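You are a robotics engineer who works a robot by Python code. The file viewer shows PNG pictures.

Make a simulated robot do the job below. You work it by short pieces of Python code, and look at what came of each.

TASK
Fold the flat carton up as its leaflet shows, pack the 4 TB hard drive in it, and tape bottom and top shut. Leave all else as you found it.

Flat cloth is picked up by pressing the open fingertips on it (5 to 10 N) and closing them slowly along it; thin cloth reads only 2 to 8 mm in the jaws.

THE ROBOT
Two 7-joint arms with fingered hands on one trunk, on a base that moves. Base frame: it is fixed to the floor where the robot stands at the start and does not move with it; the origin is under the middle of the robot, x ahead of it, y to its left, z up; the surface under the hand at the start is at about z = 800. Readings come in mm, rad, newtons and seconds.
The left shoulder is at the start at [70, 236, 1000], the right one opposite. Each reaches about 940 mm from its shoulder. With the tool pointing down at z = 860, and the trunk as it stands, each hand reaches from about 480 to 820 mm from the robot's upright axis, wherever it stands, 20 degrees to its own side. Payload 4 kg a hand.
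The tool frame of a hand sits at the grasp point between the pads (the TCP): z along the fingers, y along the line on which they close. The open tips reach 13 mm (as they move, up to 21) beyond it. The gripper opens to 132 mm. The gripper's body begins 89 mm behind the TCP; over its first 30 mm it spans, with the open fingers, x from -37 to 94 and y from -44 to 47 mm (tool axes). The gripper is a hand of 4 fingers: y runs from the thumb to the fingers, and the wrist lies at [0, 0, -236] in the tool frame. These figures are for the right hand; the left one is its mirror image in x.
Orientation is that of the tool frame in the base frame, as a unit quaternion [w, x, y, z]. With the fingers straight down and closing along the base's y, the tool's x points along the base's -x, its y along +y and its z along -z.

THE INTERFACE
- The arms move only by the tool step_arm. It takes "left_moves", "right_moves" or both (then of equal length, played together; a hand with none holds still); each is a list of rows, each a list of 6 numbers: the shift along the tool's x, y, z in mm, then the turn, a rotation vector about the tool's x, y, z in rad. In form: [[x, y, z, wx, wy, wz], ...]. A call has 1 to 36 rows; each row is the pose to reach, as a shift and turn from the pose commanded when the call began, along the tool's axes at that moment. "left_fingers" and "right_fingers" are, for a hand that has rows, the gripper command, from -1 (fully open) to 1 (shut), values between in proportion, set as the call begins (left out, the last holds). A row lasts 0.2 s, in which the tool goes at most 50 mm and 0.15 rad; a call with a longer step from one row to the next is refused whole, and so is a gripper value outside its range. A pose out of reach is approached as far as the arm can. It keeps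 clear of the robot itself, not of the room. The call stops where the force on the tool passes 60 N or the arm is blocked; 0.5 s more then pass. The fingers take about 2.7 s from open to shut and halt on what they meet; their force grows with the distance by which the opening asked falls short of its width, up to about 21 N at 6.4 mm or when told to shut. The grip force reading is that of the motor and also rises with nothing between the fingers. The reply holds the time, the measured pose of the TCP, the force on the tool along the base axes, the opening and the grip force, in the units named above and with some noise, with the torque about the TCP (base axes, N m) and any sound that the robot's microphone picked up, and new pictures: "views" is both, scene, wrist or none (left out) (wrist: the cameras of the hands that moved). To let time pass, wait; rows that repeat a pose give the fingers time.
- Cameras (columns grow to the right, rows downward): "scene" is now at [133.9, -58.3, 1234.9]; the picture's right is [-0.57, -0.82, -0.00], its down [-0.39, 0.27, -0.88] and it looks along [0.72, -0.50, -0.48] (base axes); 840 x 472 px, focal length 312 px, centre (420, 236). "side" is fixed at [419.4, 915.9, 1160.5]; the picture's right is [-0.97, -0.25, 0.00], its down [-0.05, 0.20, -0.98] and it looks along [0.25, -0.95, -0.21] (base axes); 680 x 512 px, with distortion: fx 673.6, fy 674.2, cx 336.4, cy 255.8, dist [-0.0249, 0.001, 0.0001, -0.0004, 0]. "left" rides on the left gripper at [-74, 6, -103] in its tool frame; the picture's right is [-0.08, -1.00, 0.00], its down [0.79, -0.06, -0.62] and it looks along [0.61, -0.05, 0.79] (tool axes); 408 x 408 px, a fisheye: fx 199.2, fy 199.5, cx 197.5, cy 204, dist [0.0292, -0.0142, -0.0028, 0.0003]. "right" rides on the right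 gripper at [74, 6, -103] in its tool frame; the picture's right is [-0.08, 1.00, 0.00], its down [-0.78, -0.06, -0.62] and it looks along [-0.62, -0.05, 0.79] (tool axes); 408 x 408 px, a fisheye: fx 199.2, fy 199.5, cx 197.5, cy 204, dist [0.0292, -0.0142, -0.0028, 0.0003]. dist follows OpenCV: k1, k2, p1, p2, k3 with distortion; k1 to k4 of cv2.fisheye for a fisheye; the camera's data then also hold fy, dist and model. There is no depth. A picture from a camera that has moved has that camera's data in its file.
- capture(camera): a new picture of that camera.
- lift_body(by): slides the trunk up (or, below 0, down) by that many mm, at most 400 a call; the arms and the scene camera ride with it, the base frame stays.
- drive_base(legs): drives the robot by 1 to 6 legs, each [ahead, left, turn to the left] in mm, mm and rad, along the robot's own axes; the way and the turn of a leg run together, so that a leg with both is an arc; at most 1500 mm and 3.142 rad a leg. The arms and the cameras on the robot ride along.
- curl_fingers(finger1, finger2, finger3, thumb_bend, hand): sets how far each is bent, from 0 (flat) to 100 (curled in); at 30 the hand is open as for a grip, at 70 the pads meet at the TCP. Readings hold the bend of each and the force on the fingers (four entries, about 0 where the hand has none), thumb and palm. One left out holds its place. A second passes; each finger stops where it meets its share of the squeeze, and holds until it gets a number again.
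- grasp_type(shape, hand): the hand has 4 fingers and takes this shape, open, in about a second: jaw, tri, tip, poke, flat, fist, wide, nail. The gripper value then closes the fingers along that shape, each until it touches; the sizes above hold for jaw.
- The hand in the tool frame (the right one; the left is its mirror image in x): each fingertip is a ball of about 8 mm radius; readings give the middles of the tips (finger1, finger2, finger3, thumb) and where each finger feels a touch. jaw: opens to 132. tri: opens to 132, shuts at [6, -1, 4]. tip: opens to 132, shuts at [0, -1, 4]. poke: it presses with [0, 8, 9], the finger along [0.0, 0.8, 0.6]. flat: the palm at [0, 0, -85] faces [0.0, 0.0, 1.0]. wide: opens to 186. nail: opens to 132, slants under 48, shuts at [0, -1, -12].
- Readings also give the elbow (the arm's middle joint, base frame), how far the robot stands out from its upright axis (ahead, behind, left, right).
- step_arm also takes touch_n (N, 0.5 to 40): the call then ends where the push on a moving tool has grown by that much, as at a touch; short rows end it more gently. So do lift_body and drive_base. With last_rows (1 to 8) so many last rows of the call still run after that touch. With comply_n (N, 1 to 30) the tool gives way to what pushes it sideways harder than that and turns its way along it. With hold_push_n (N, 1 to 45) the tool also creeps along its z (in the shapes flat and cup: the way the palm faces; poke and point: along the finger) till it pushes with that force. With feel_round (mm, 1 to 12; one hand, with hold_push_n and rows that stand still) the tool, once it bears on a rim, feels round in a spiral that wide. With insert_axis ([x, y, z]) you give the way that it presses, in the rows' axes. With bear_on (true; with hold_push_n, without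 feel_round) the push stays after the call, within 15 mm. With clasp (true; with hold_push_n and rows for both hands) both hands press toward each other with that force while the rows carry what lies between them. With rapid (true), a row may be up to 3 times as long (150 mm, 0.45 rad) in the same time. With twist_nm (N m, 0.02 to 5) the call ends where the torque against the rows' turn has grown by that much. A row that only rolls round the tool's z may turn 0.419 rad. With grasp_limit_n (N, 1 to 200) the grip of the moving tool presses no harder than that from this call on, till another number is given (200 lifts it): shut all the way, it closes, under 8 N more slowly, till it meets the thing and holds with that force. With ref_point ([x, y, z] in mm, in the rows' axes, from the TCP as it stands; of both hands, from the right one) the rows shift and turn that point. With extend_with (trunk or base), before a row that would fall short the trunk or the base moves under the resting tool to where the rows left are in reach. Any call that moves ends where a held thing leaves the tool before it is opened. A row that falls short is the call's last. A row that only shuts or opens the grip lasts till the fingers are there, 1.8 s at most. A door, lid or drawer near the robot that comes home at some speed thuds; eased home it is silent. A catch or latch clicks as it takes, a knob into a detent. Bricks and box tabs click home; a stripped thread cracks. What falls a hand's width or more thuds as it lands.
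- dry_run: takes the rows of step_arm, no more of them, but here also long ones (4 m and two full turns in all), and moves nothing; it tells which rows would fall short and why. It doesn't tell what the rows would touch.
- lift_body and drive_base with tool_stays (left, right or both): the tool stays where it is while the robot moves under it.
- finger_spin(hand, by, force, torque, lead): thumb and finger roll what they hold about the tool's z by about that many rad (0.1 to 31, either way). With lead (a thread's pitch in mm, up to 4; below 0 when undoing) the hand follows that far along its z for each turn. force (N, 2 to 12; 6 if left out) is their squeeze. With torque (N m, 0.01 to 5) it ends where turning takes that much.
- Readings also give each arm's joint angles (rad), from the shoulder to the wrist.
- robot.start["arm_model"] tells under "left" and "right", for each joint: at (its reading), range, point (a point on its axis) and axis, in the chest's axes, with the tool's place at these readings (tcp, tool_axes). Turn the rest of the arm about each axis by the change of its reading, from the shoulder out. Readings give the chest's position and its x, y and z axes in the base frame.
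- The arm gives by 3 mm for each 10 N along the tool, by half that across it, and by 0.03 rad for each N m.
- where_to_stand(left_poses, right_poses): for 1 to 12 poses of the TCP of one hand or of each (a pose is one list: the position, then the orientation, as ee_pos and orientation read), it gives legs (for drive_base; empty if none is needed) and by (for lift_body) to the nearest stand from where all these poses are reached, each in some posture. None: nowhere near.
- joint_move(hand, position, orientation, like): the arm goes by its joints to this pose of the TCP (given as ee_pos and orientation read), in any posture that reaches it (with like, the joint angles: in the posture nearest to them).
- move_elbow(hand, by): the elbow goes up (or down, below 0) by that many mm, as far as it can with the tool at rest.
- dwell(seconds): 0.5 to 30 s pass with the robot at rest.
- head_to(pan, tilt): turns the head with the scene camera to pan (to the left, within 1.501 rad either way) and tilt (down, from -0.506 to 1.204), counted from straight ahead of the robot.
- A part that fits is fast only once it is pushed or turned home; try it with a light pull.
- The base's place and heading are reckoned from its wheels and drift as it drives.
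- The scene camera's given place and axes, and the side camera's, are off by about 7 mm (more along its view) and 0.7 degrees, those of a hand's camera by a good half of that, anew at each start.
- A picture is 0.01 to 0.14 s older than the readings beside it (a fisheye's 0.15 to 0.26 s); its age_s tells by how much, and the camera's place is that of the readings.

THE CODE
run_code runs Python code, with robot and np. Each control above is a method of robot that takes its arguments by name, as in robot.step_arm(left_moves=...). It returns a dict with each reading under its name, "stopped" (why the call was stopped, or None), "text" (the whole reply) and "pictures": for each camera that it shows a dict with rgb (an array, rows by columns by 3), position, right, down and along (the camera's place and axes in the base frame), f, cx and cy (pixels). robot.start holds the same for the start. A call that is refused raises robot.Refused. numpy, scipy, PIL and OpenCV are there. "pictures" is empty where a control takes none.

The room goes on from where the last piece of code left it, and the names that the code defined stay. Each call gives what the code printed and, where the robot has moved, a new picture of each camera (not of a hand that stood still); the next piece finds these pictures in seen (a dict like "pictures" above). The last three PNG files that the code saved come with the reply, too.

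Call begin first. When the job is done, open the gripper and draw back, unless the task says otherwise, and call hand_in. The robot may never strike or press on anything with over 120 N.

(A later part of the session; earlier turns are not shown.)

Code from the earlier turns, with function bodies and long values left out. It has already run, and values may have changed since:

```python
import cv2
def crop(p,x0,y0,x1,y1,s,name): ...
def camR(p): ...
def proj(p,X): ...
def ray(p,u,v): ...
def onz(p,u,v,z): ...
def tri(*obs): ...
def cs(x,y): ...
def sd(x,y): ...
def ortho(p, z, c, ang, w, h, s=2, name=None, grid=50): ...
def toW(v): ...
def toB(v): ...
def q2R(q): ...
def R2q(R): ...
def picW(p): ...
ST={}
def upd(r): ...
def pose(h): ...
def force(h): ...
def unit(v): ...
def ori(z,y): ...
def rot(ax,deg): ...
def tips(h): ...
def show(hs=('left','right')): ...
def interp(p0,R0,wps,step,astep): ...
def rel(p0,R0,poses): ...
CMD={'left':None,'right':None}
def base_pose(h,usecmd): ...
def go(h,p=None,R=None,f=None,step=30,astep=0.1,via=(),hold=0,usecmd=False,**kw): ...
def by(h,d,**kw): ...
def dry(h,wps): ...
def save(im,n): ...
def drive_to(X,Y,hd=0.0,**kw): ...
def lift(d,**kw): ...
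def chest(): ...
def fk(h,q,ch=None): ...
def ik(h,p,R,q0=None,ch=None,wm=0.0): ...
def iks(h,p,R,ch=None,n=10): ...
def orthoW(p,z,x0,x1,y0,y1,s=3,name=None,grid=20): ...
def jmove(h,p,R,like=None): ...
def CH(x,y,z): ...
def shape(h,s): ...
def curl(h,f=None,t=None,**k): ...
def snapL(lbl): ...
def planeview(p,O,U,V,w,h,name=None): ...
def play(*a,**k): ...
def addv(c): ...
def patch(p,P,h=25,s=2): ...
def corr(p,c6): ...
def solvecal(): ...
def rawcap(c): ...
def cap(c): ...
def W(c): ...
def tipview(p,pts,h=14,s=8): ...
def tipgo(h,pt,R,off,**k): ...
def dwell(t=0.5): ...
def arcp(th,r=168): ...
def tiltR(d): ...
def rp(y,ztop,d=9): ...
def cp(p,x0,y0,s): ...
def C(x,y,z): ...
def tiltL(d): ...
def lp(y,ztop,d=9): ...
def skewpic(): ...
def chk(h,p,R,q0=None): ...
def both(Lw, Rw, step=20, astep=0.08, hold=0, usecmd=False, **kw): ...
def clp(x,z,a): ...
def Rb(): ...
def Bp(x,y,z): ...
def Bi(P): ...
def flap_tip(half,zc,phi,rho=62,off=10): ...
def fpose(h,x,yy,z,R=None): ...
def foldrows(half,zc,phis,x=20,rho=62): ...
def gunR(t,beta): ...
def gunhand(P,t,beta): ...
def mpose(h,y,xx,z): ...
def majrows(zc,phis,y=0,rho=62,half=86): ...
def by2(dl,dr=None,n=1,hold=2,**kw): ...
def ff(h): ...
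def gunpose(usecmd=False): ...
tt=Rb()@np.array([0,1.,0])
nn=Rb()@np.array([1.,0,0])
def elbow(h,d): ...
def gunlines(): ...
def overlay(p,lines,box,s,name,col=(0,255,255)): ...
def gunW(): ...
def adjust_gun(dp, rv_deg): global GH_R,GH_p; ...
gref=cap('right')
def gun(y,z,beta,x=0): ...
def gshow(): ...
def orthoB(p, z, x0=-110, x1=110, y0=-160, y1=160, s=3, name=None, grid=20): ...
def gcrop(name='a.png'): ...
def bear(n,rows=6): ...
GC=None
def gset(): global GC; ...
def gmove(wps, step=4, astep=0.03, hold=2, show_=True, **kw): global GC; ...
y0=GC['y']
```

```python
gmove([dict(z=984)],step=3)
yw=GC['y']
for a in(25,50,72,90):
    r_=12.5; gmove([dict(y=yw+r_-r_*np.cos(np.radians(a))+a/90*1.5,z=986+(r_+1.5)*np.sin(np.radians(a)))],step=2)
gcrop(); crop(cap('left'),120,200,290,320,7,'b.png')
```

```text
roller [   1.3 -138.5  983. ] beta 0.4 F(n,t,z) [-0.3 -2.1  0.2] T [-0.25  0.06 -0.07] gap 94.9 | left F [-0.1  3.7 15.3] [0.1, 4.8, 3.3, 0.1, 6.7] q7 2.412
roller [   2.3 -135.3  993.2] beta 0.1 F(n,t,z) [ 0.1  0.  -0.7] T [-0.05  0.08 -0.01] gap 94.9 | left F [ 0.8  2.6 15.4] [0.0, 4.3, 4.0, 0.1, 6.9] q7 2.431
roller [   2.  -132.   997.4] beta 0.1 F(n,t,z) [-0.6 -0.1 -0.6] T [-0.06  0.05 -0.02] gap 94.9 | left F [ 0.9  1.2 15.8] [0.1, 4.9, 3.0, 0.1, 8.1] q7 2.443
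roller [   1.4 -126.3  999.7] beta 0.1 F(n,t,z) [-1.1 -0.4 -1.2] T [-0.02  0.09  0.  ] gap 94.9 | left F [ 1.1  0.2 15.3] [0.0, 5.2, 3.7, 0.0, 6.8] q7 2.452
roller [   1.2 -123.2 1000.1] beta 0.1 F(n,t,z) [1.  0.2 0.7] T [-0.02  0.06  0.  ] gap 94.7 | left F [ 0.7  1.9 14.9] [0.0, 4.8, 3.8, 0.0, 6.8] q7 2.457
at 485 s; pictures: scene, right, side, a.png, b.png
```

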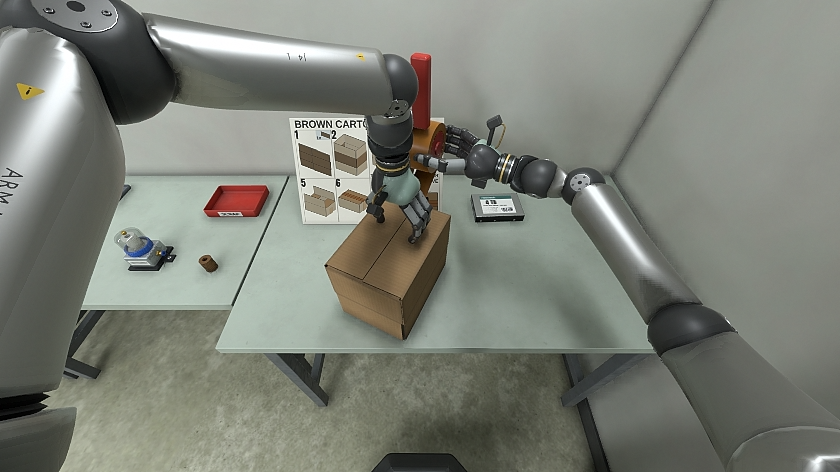

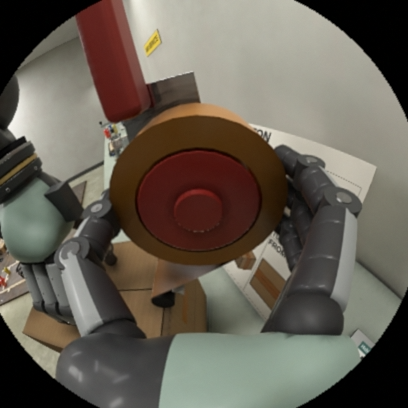

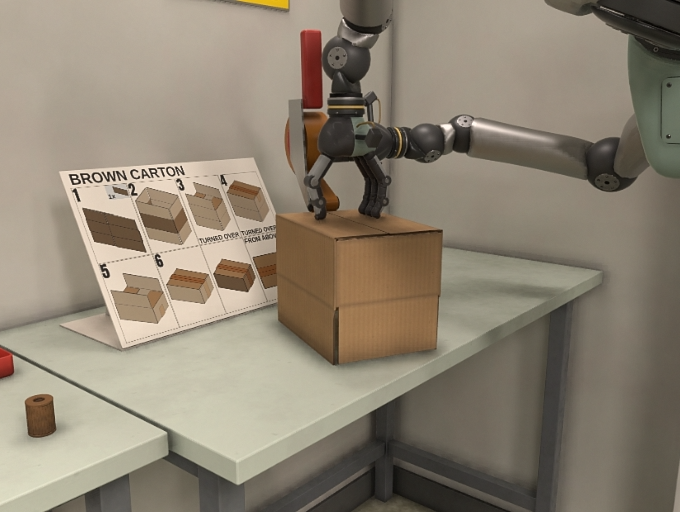

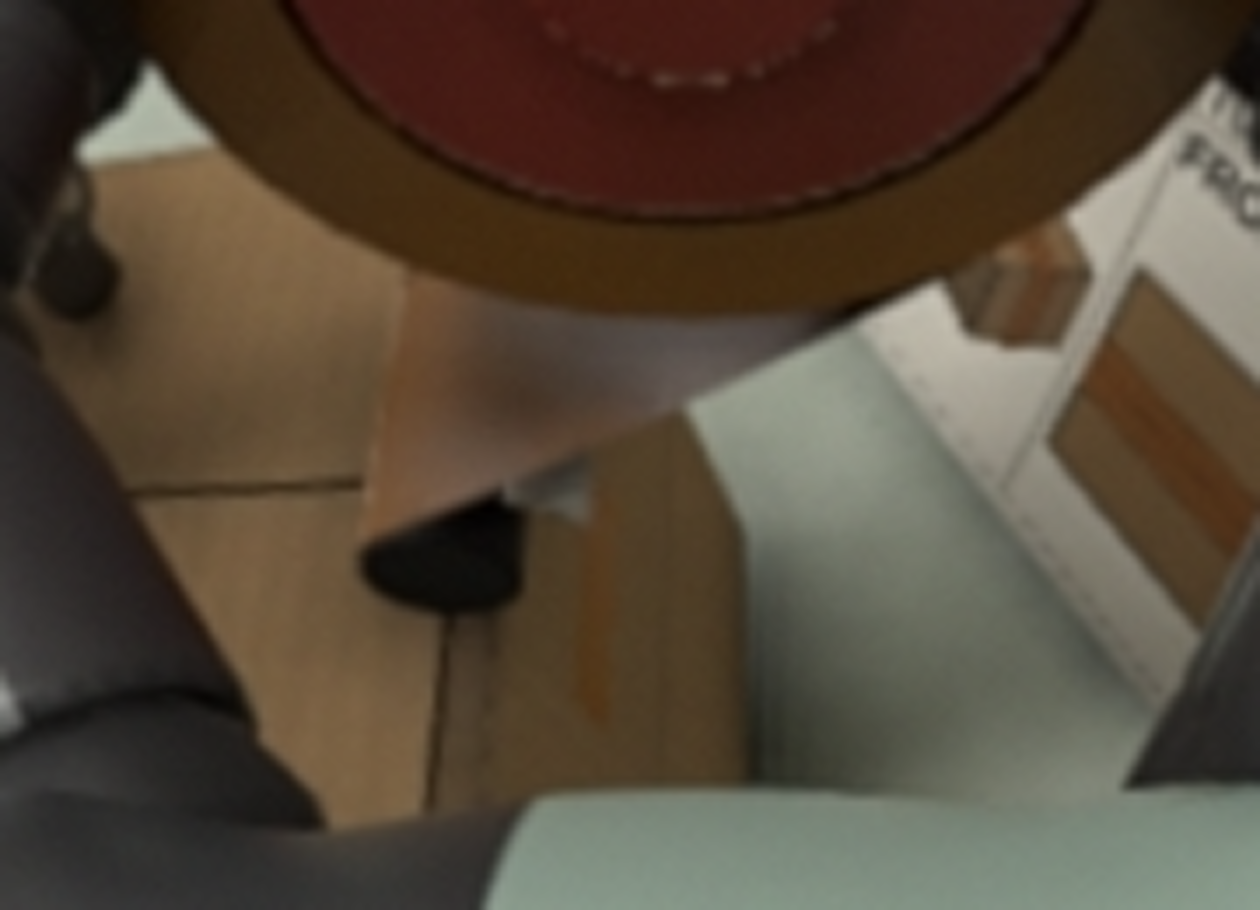

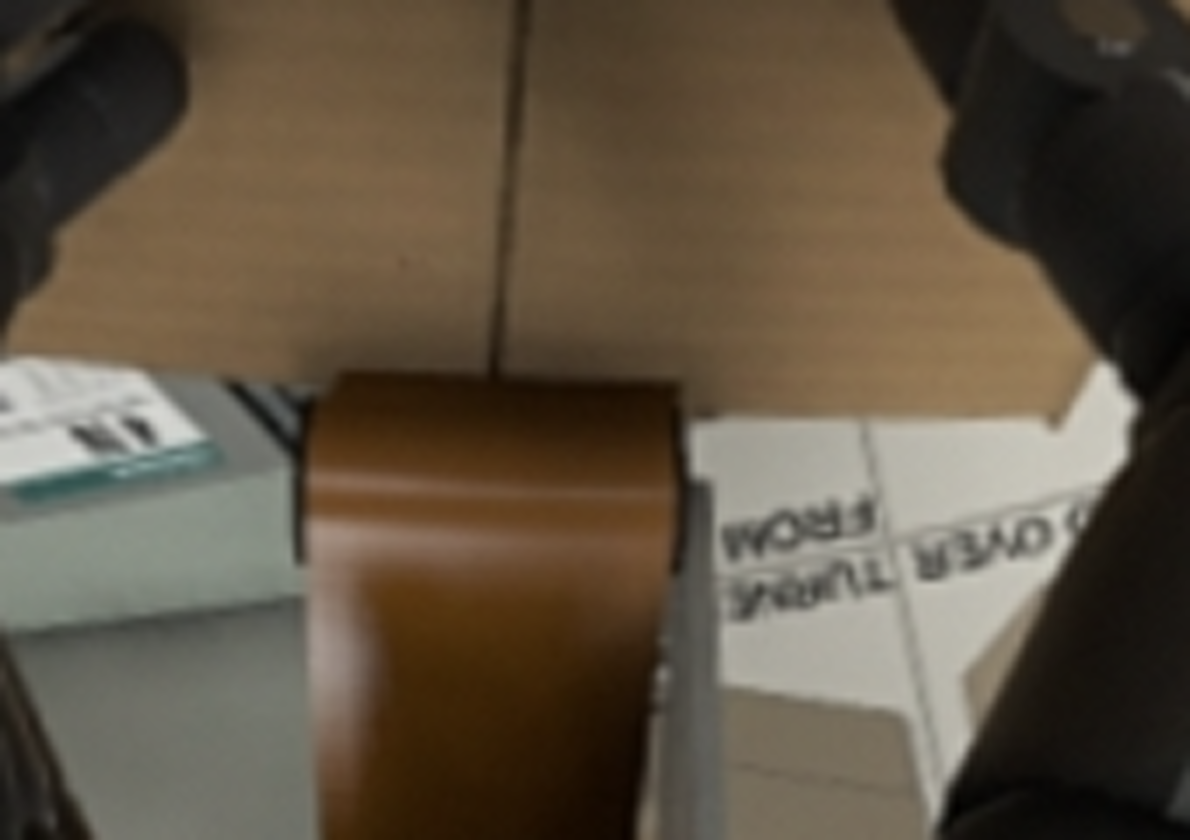

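```python
pr=cap('right')
def wallview(p,y,z0=880,z1=1000,s=4,xw=100):
    return planeview(p,Bp(xw,y,z1),Bp(-xw,y,z1)-Bp(xw,y,z1),np.array([0,0,z0-z1]),int(2*xw*s),int((z1-z0)*s))
save(wallview(pr,-122),'a.png')
save(np.hstack([cv2.resize(g['rgb'][250:340,130:230],None,fx=7,fy=7,interpolation=cv2.INTER_CUBIC) for g in(gref,pr)]),'b.png')
for uv in[(575,690),(610,725),(585,500),(615,500)]:
    o,d=ray(pr,100+(uv[0]+.5)/7-.5,220+(uv[1]+.5)/7-.5); ob=Bi(o); db=d@Rb(); print(ob+db*(-122-ob[1])/db[1])
```

```text
[ -21.91 -122.    946.19]
[ -21.09 -122.    924.77]
[  17.3 -122.   945.9]
[  27.6  -122.    926.62]
at 485 s; pictures: a.png, b.png
```

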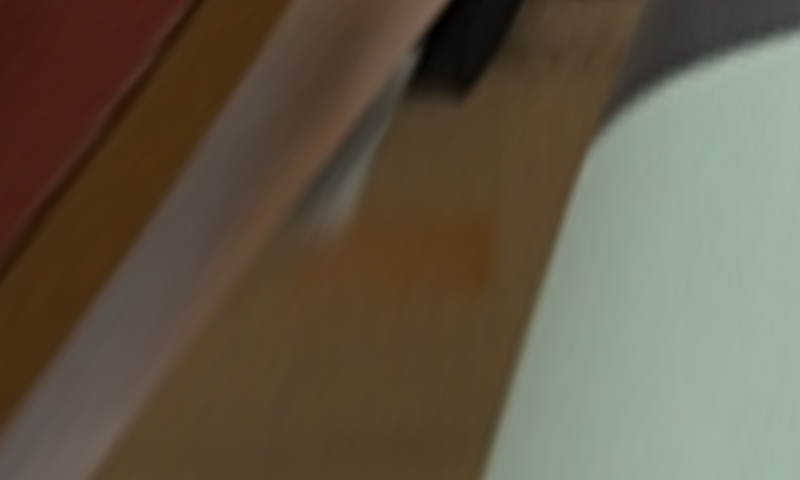

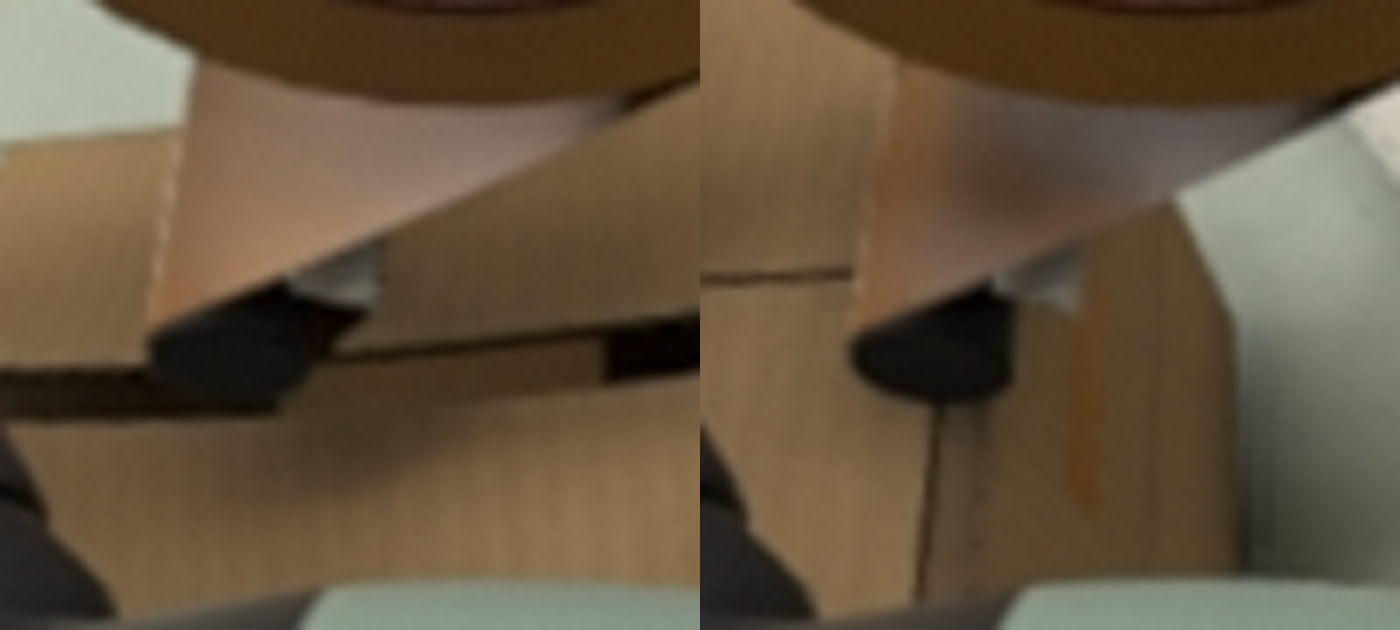

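```python
gmove([dict(y=-135,z=1001),dict(y=-147,z=995)],step=3)
pr=cap('right'); crop(pr,100,220,280,350,7,'a.png'); save(wallview(pr,-122),'b.png')
```

```text
roller [   2.3 -146.3  995.6] beta 0.1 F(n,t,z) [-0.4  0.   0.1] T [-0.01  0.07  0.02] gap 94.7 | left F [-1.   2.1 15.1] [0.1, 5.7, 2.9, 0.1, 7.0] q7 2.419
at 488 s; pictures: scene, right, side, a.png, b.png
```

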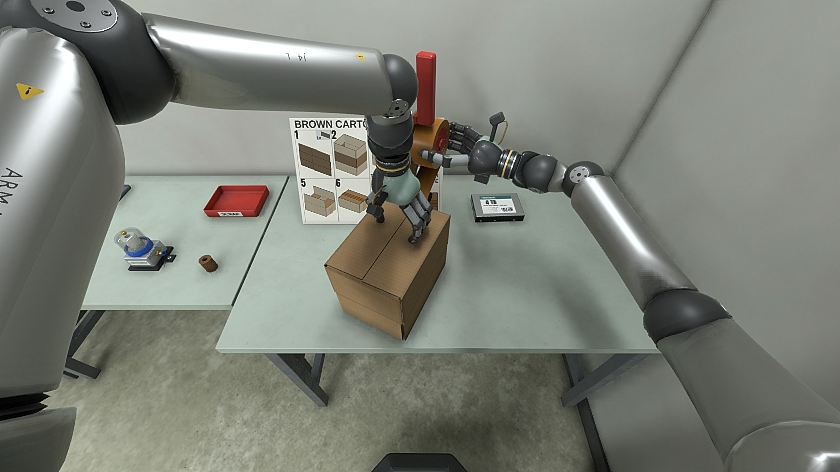

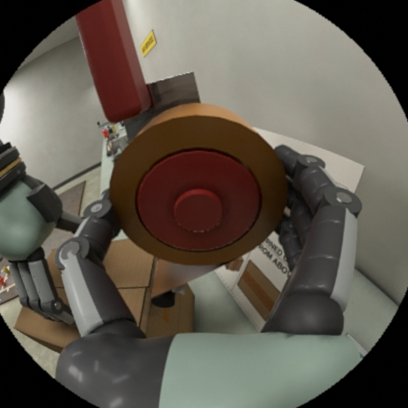

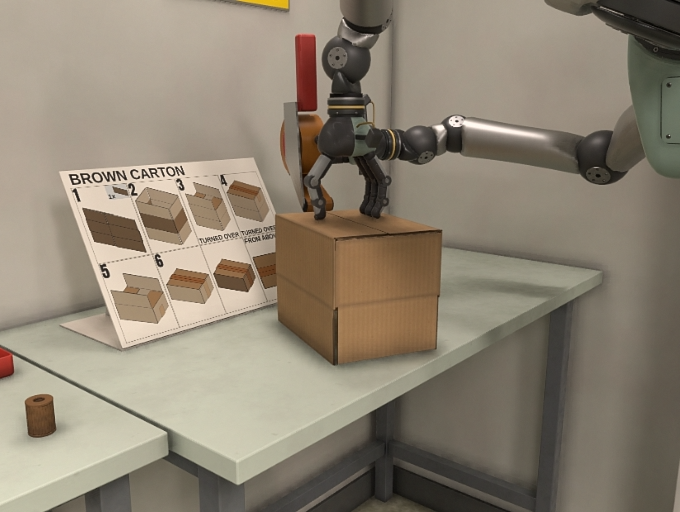

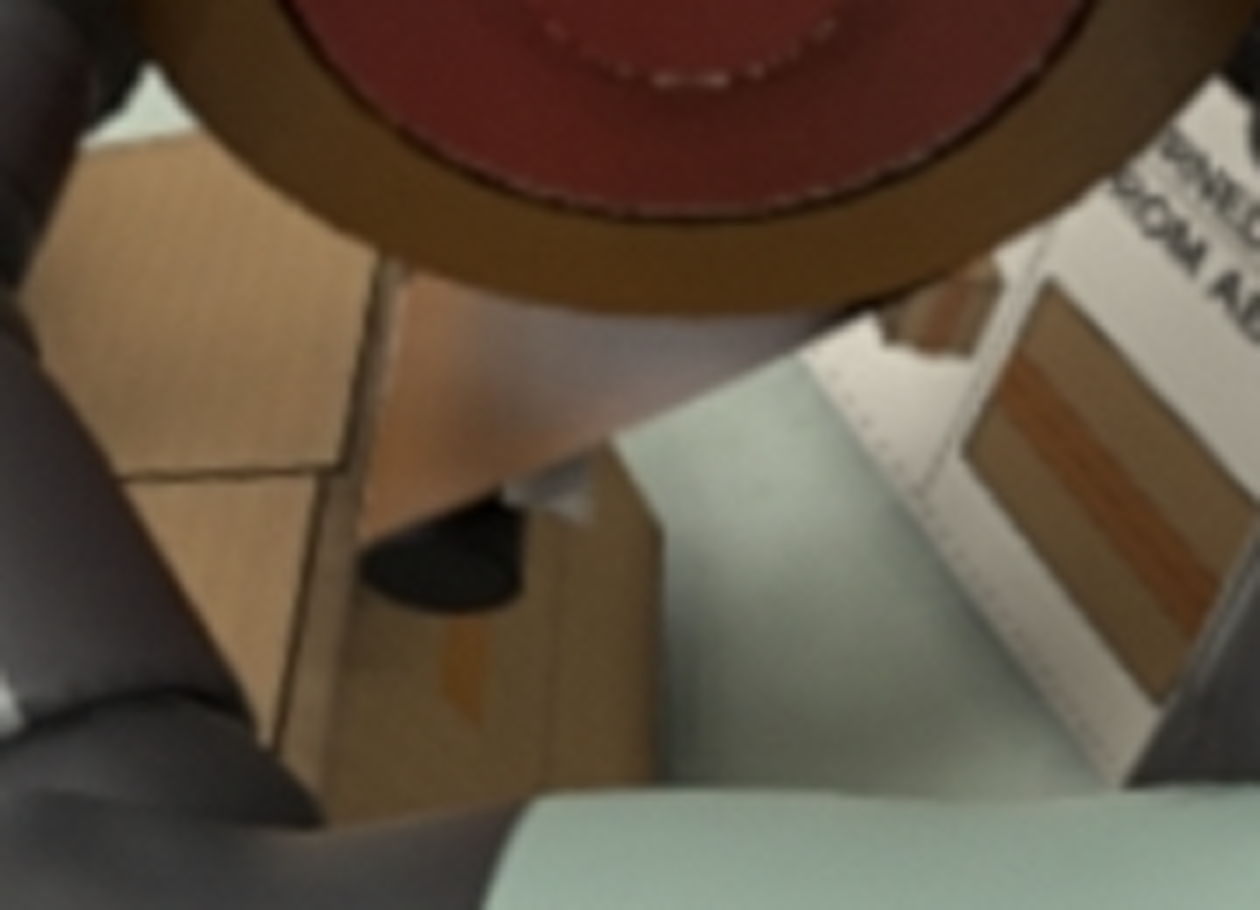

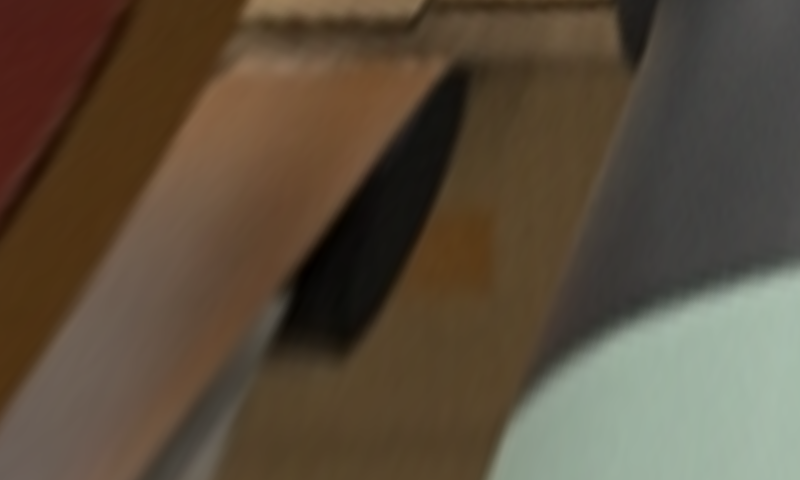

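```python
crop(cap('left'),120,200,290,320,7,'a.png')
gmove([dict(y=-150,z=1040)],step=4,touch_n=2)
crop(cap('left'),120,200,290,330,7,'b.png'); crop(cap('right'),100,220,280,350,7,'c.png')
```

```text
roller [   1.5 -149.4 1040.5] beta 0.1 F(n,t,z) [ 0.2 -0.3  0. ] T [-0.03  0.07  0.04] gap 94.7 | left F [-0.1  1.  15.9] [0.0, 2.9, 6.4, 0.0, 6.3] q7 2.484
at 491 s; pictures: scene, right, side, a.png, b.png, c.png
```

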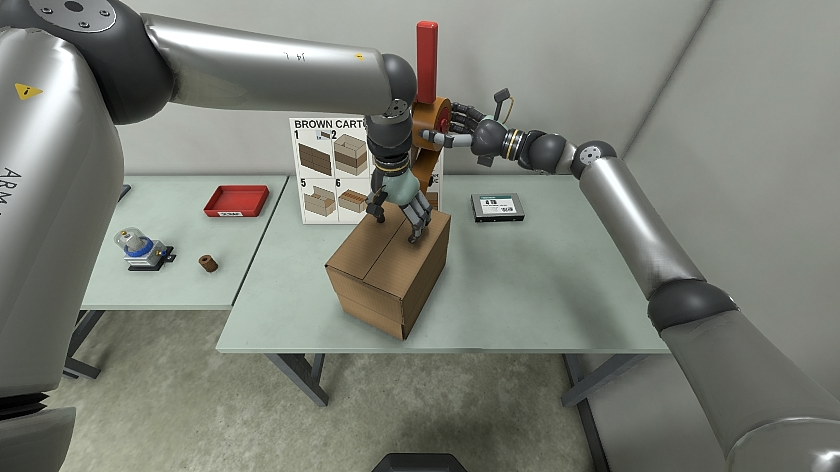

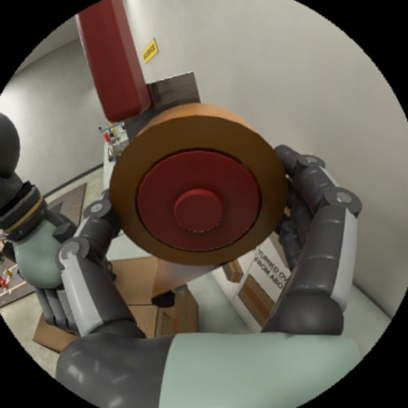

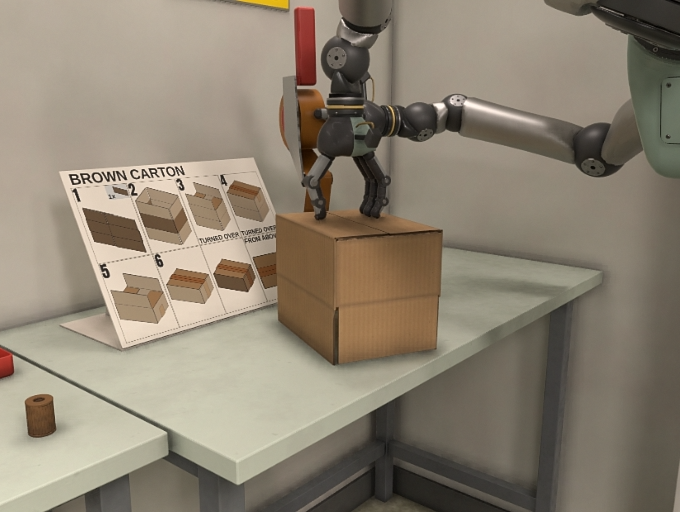

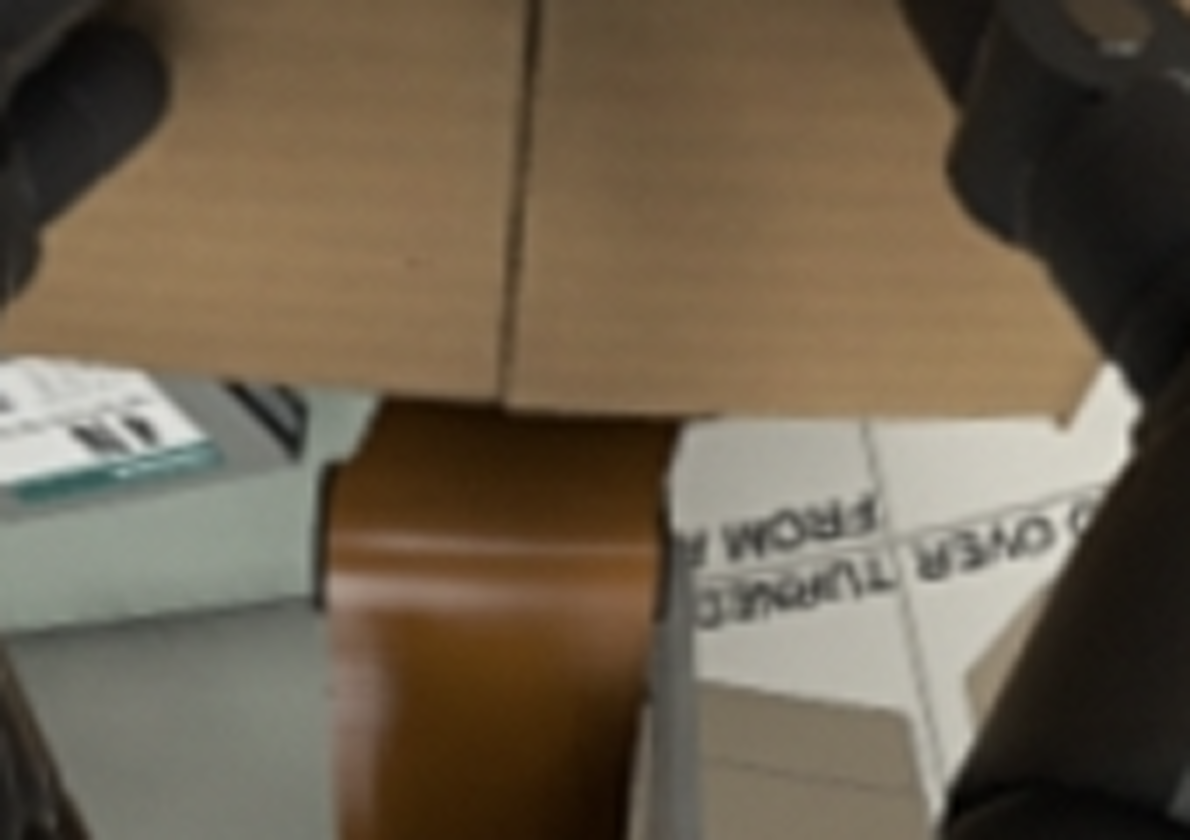

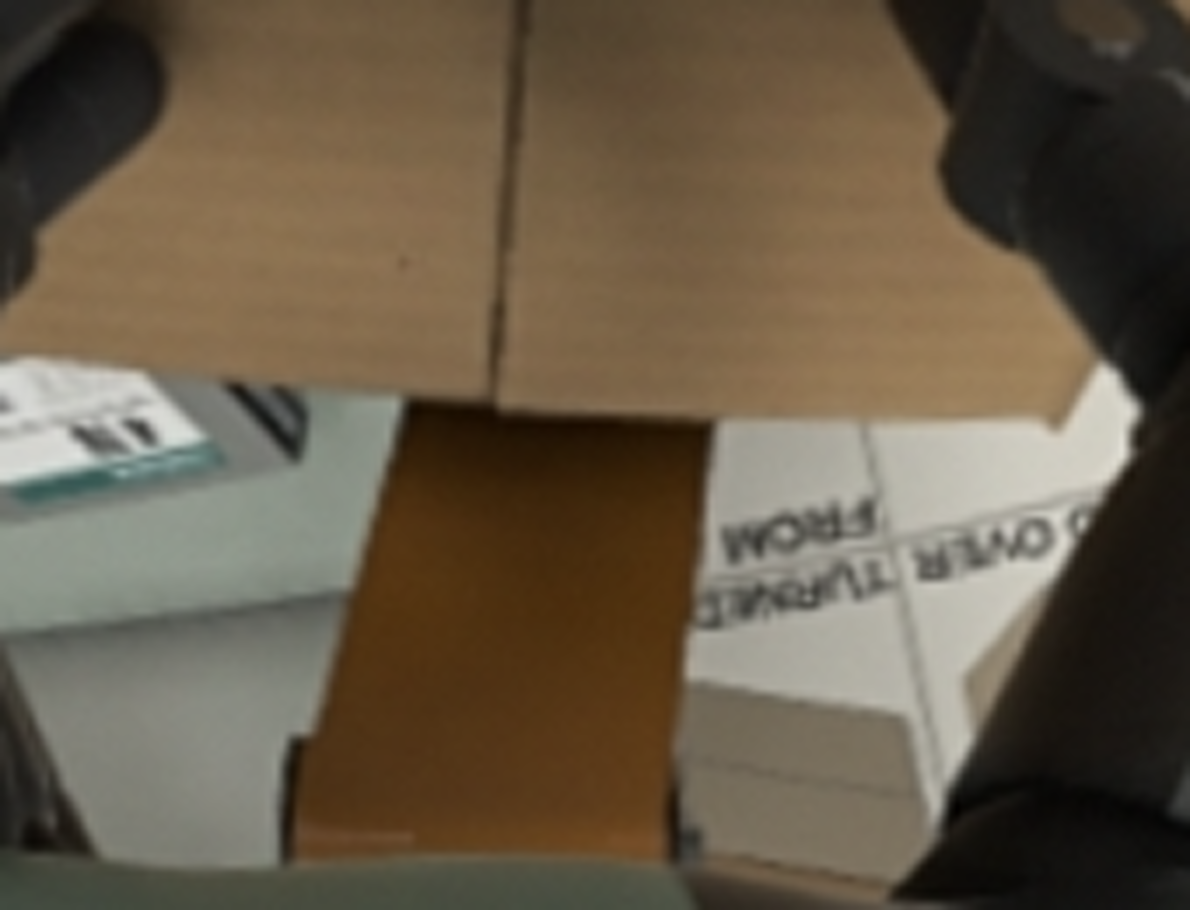

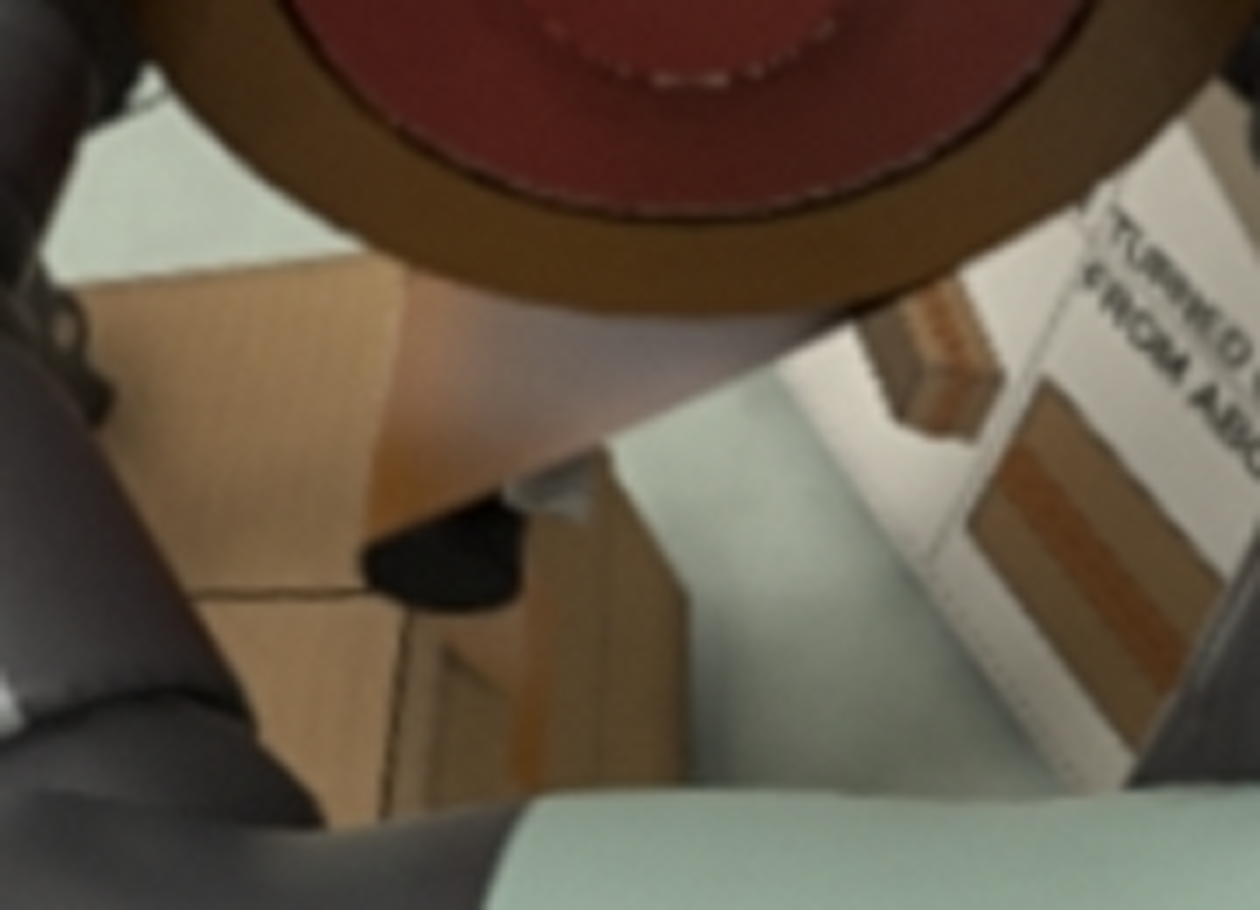

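```python
gmove([dict(y=-146,z=995,x=0.3),dict(y=-143,z=947)],step=5)
for y in(-139,-136,-134,-132.5,-131):
    gmove([dict(y=y)],step=1,hold=3)
    if toW(ST['right_wrist_torque'])@nn<-0.7: break
gcrop()
```

```text
roller [  -0.4 -142.   947.8] beta 0.1 F(n,t,z) [-0.3 -0.  -0.2] T [-0.06  0.09  0.02] gap 94.7 | left F [-1.3  1.4 15.9] [0.6, 5.4, 4.4, 0.1, 6.0] q7 2.347
roller [  -0.1 -138.9  945.6] beta 0.4 F(n,t,z) [-0.1 -1.9  0. ] T [-0.16  0.09  0.01] gap 94.8 | left F [-0.8  1.3 14.8] [2.7, 3.2, 3.0, 0.0, 6.2] q7 2.346
roller [   0.5 -137.6  947.8] beta 0.7 F(n,t,z) [-0.4 -3.7  0.1] T [-0.35  0.07 -0.07] gap 94.8 | left F [ 0.4 -0.  16.5] [2.1, 4.8, 2.1, 0.0, 7.1] q7 2.346
roller [   0.  -137.5  946.6] beta 0.8 F(n,t,z) [ 0.8 -4.8  0.5] T [-0.5   0.07 -0.1 ] gap 94.9 | left F [ 0.4  1.4 16.3] [1.9, 5.4, 2.0, 0.0, 6.8] q7 2.344
roller [   0.3 -136.9  946.3] beta 1.1 F(n,t,z) [-0.2 -6.1  0.9] T [-0.55  0.06 -0.1 ] gap 95.2 | left F [-0.4  1.  16. ] [2.0, 5.5, 2.1, 0.0, 7.0] q7 2.342
roller [  -0.5 -136.1  947. ] beta 1.2 F(n,t,z) [-0.7 -7.5  0. ] T [-0.68  0.07 -0.13] gap 95.7 | left F [-0.2  1.6 16.2] [1.9, 5.5, 2.2, 0.1, 6.9] q7 2.342
at 503 s; pictures: scene, right, side, a.png
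```

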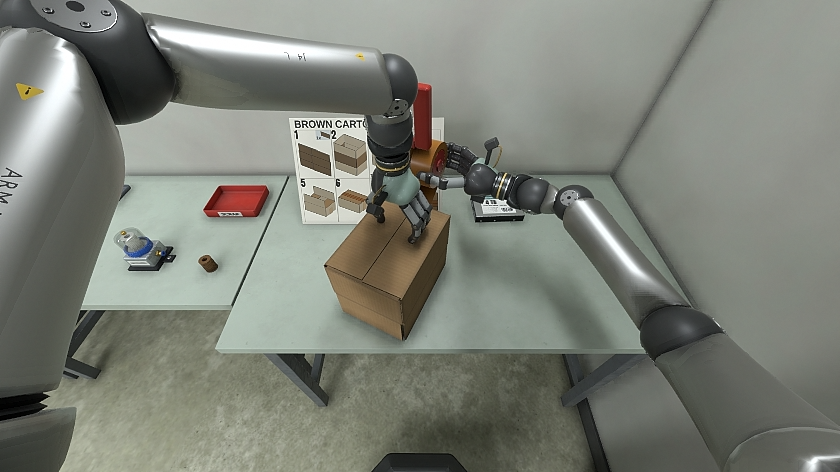

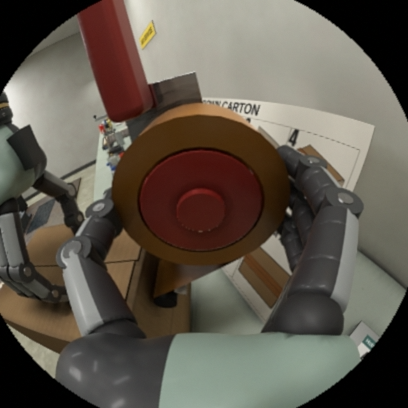

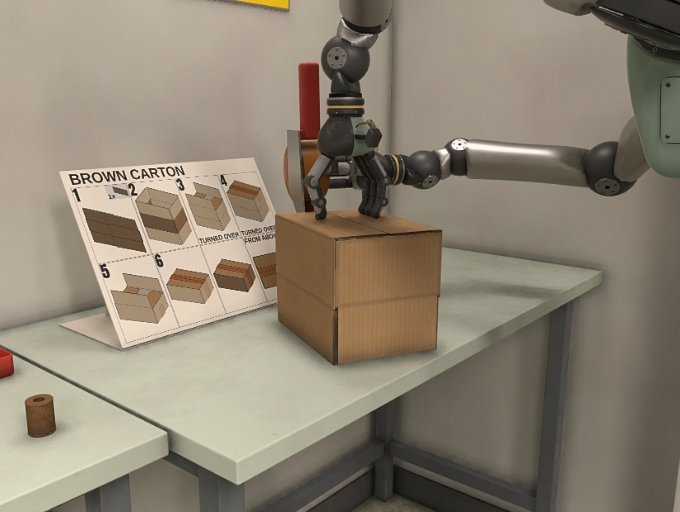

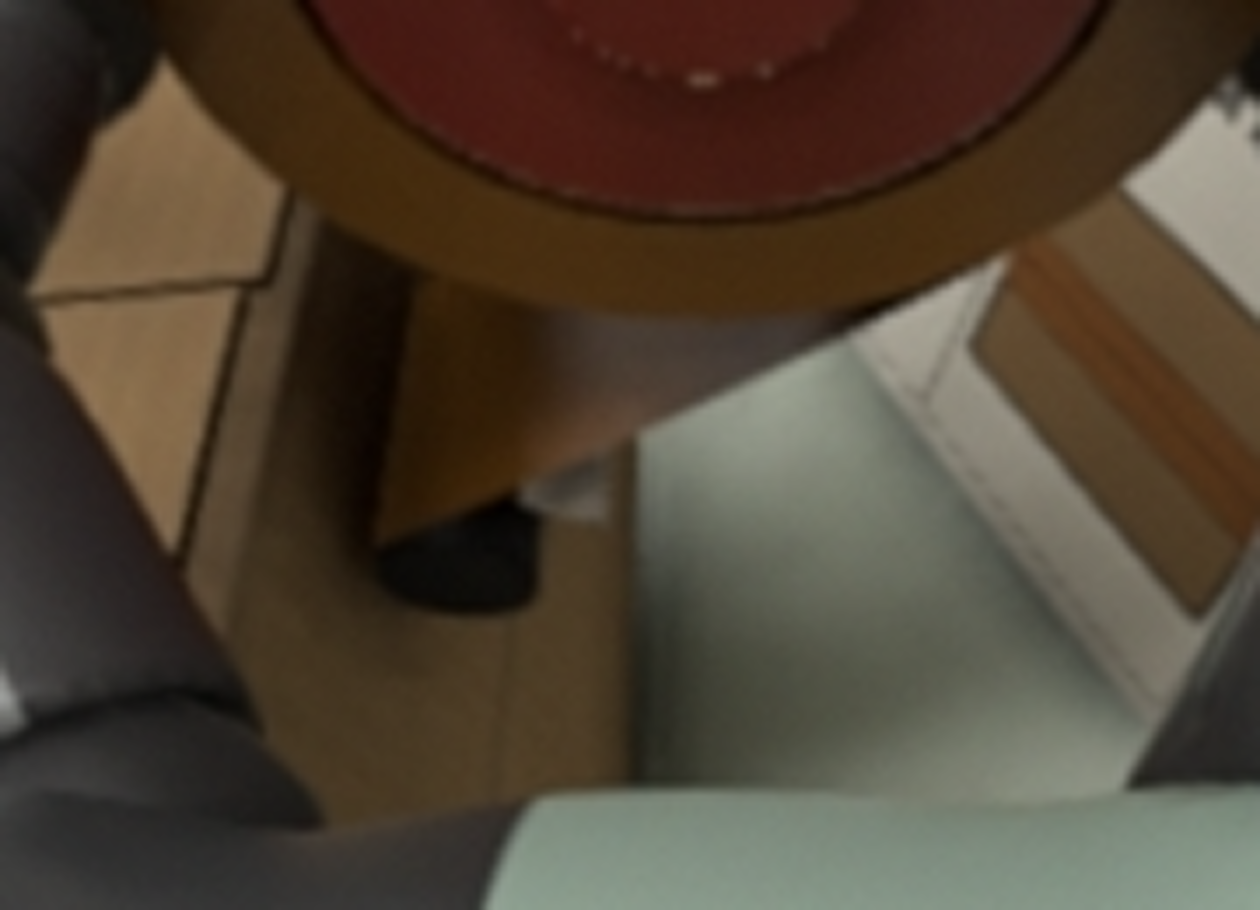

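```python
gmove([dict(z=965)],step=3); gmove([dict(z=982)],step=3)
pr=cap('right'); crop(pr,100,220,280,350,7,'a.png'); save(wallview(pr,-122),'b.png')
```

```text
>> heard: rip
roller [  -0.7 -137.2  962.8] beta 1.4 F(n,t,z) [-0.2 -7.9 -0.7] T [-0.71  0.07 -0.17] gap 96.0 | left F [ 1.2  2.4 16.6] [2.0, 5.5, 2.2, 0.1, 7.0] q7 2.368
  >> heard: rip
roller [  -0.5 -135.6  981.2] beta 1.3 F(n,t,z) [-0.4 -6.1 -0.8] T [-0.72  0.12 -0.11] gap 96.0 | left F [ 0.1  1.6 17.1] [1.9, 5.5, 2.1, 0.0, 7.0] q7 2.396
at 506 s; pictures: scene, right, side, a.png, b.png
```

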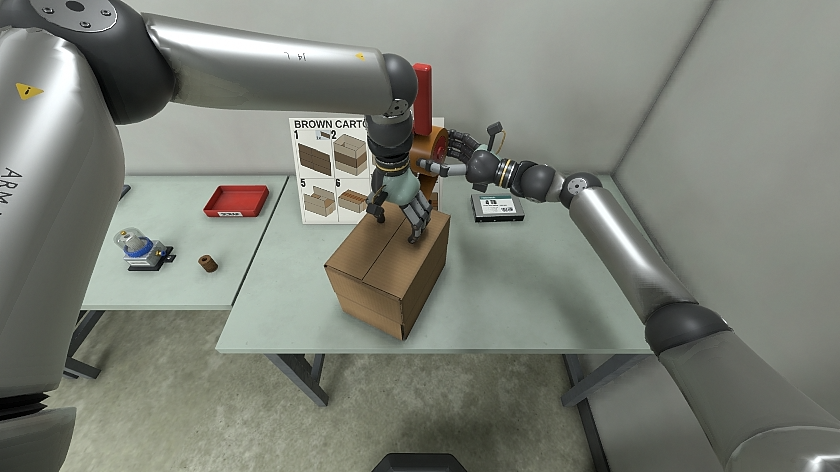

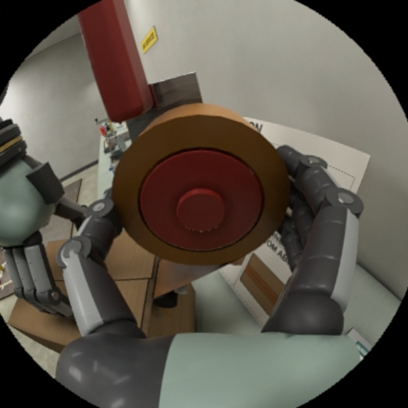

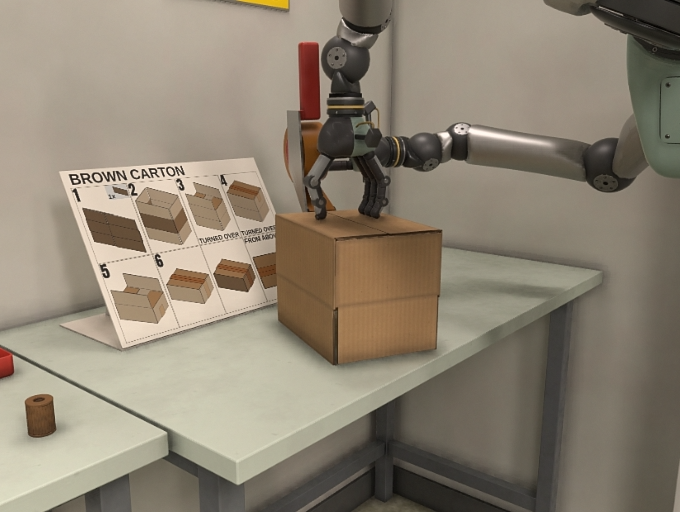

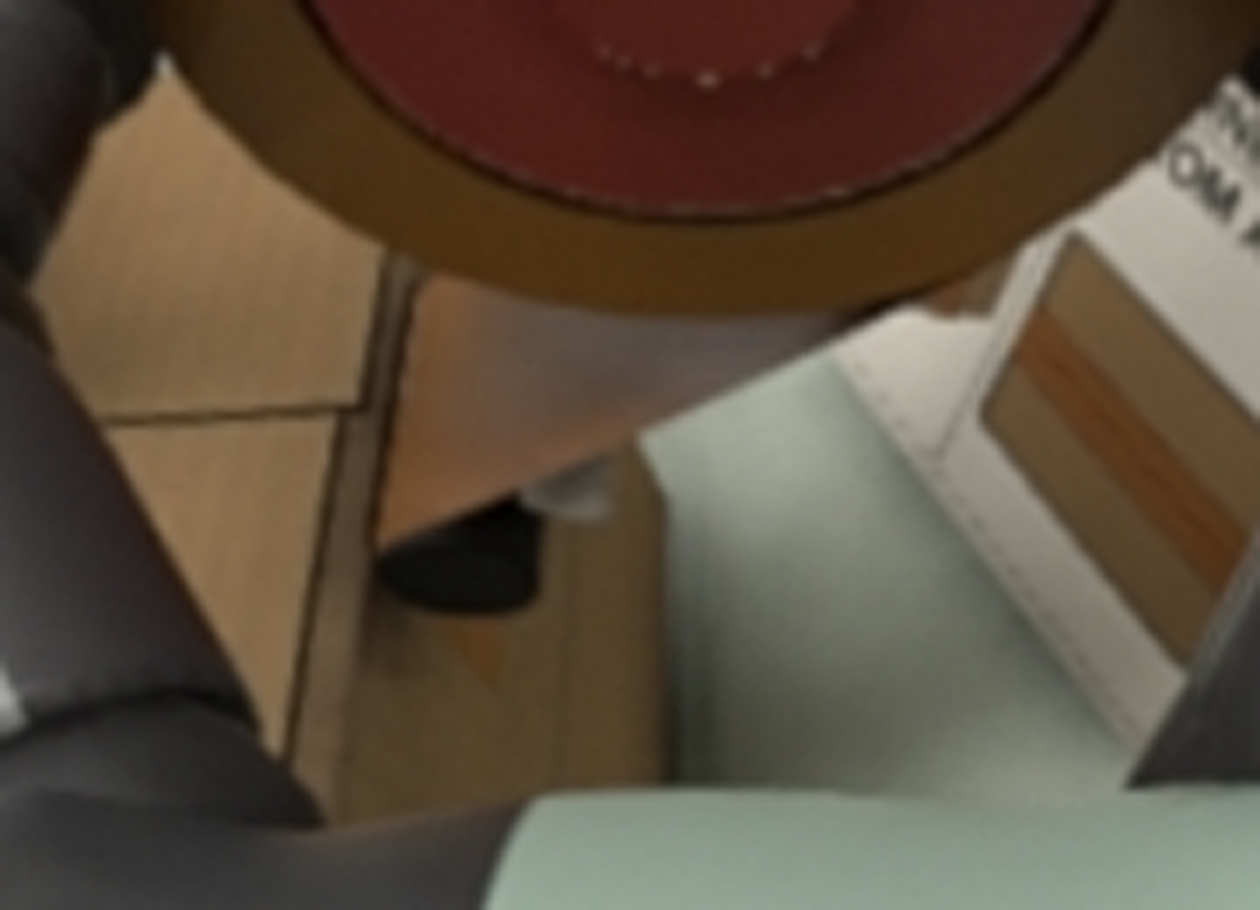

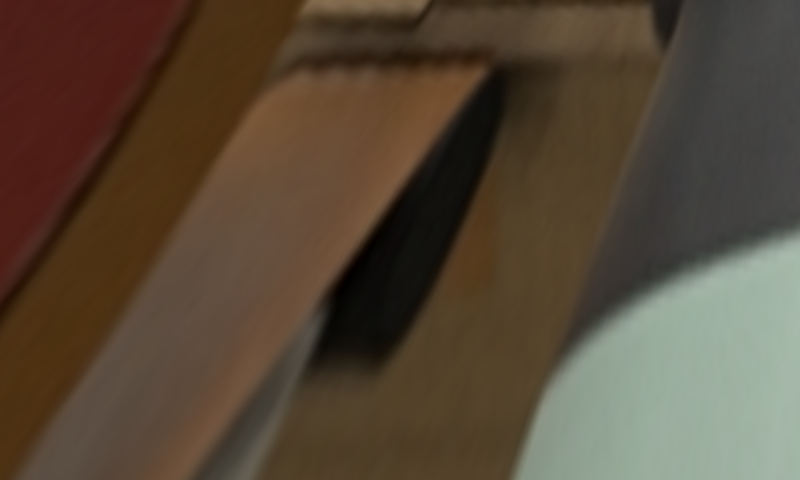

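```python
for y,z in[(-130.3,988),(-129,992),(-126,994),(-120,994)]:
    gmove([dict(y=y,z=z)],step=1.5,hold=3)
crop(cap('right'),100,220,280,350,7,'a.png'); crop(cap('left'),120,200,290,330,7,'b.png')
```

```text
>> heard: rip
roller [   0.6 -135.   991.4] beta 0.9 F(n,t,z) [-0.3 -5.5  4.6] T [-0.31  0.01 -0.13] gap 95.0 | left F [ 0.6  0.8 15.4] [2.1, 5.4, 1.7, 0.0, 6.7] q7 2.416
roller [   1.2 -131.8  993.7] beta 0.6 F(n,t,z) [-0.  -3.   2.7] T [-0.3  0.  -0.1] gap 95.5 | left F [ 0.6  0.7 16.6] [2.1, 5.5, 1.8, 0.0, 6.7] q7 2.424
roller [   0.9 -127.1  997.6] beta 0.4 F(n,t,z) [-0.3 -2.5  3.7] T [-0.15  0.01 -0.05] gap 95.5 | left F [ 0.5  0.9 15.7] [2.2, 5.2, 1.7, 0.0, 6.6] q7 2.435
roller [   1.2 -117.9  997.9] beta -0.6 F(n,t,z) [ 0.5 -0.4  5.7] T [ 0.35  0.02 -0.03] gap 95.2 | left F [ 0.1  0.2 15.1] [2.2, 4.9, 1.3, 0.0, 6.7] q7 2.456
at 512 s; pictures: scene, right, side, a.png, b.png
```

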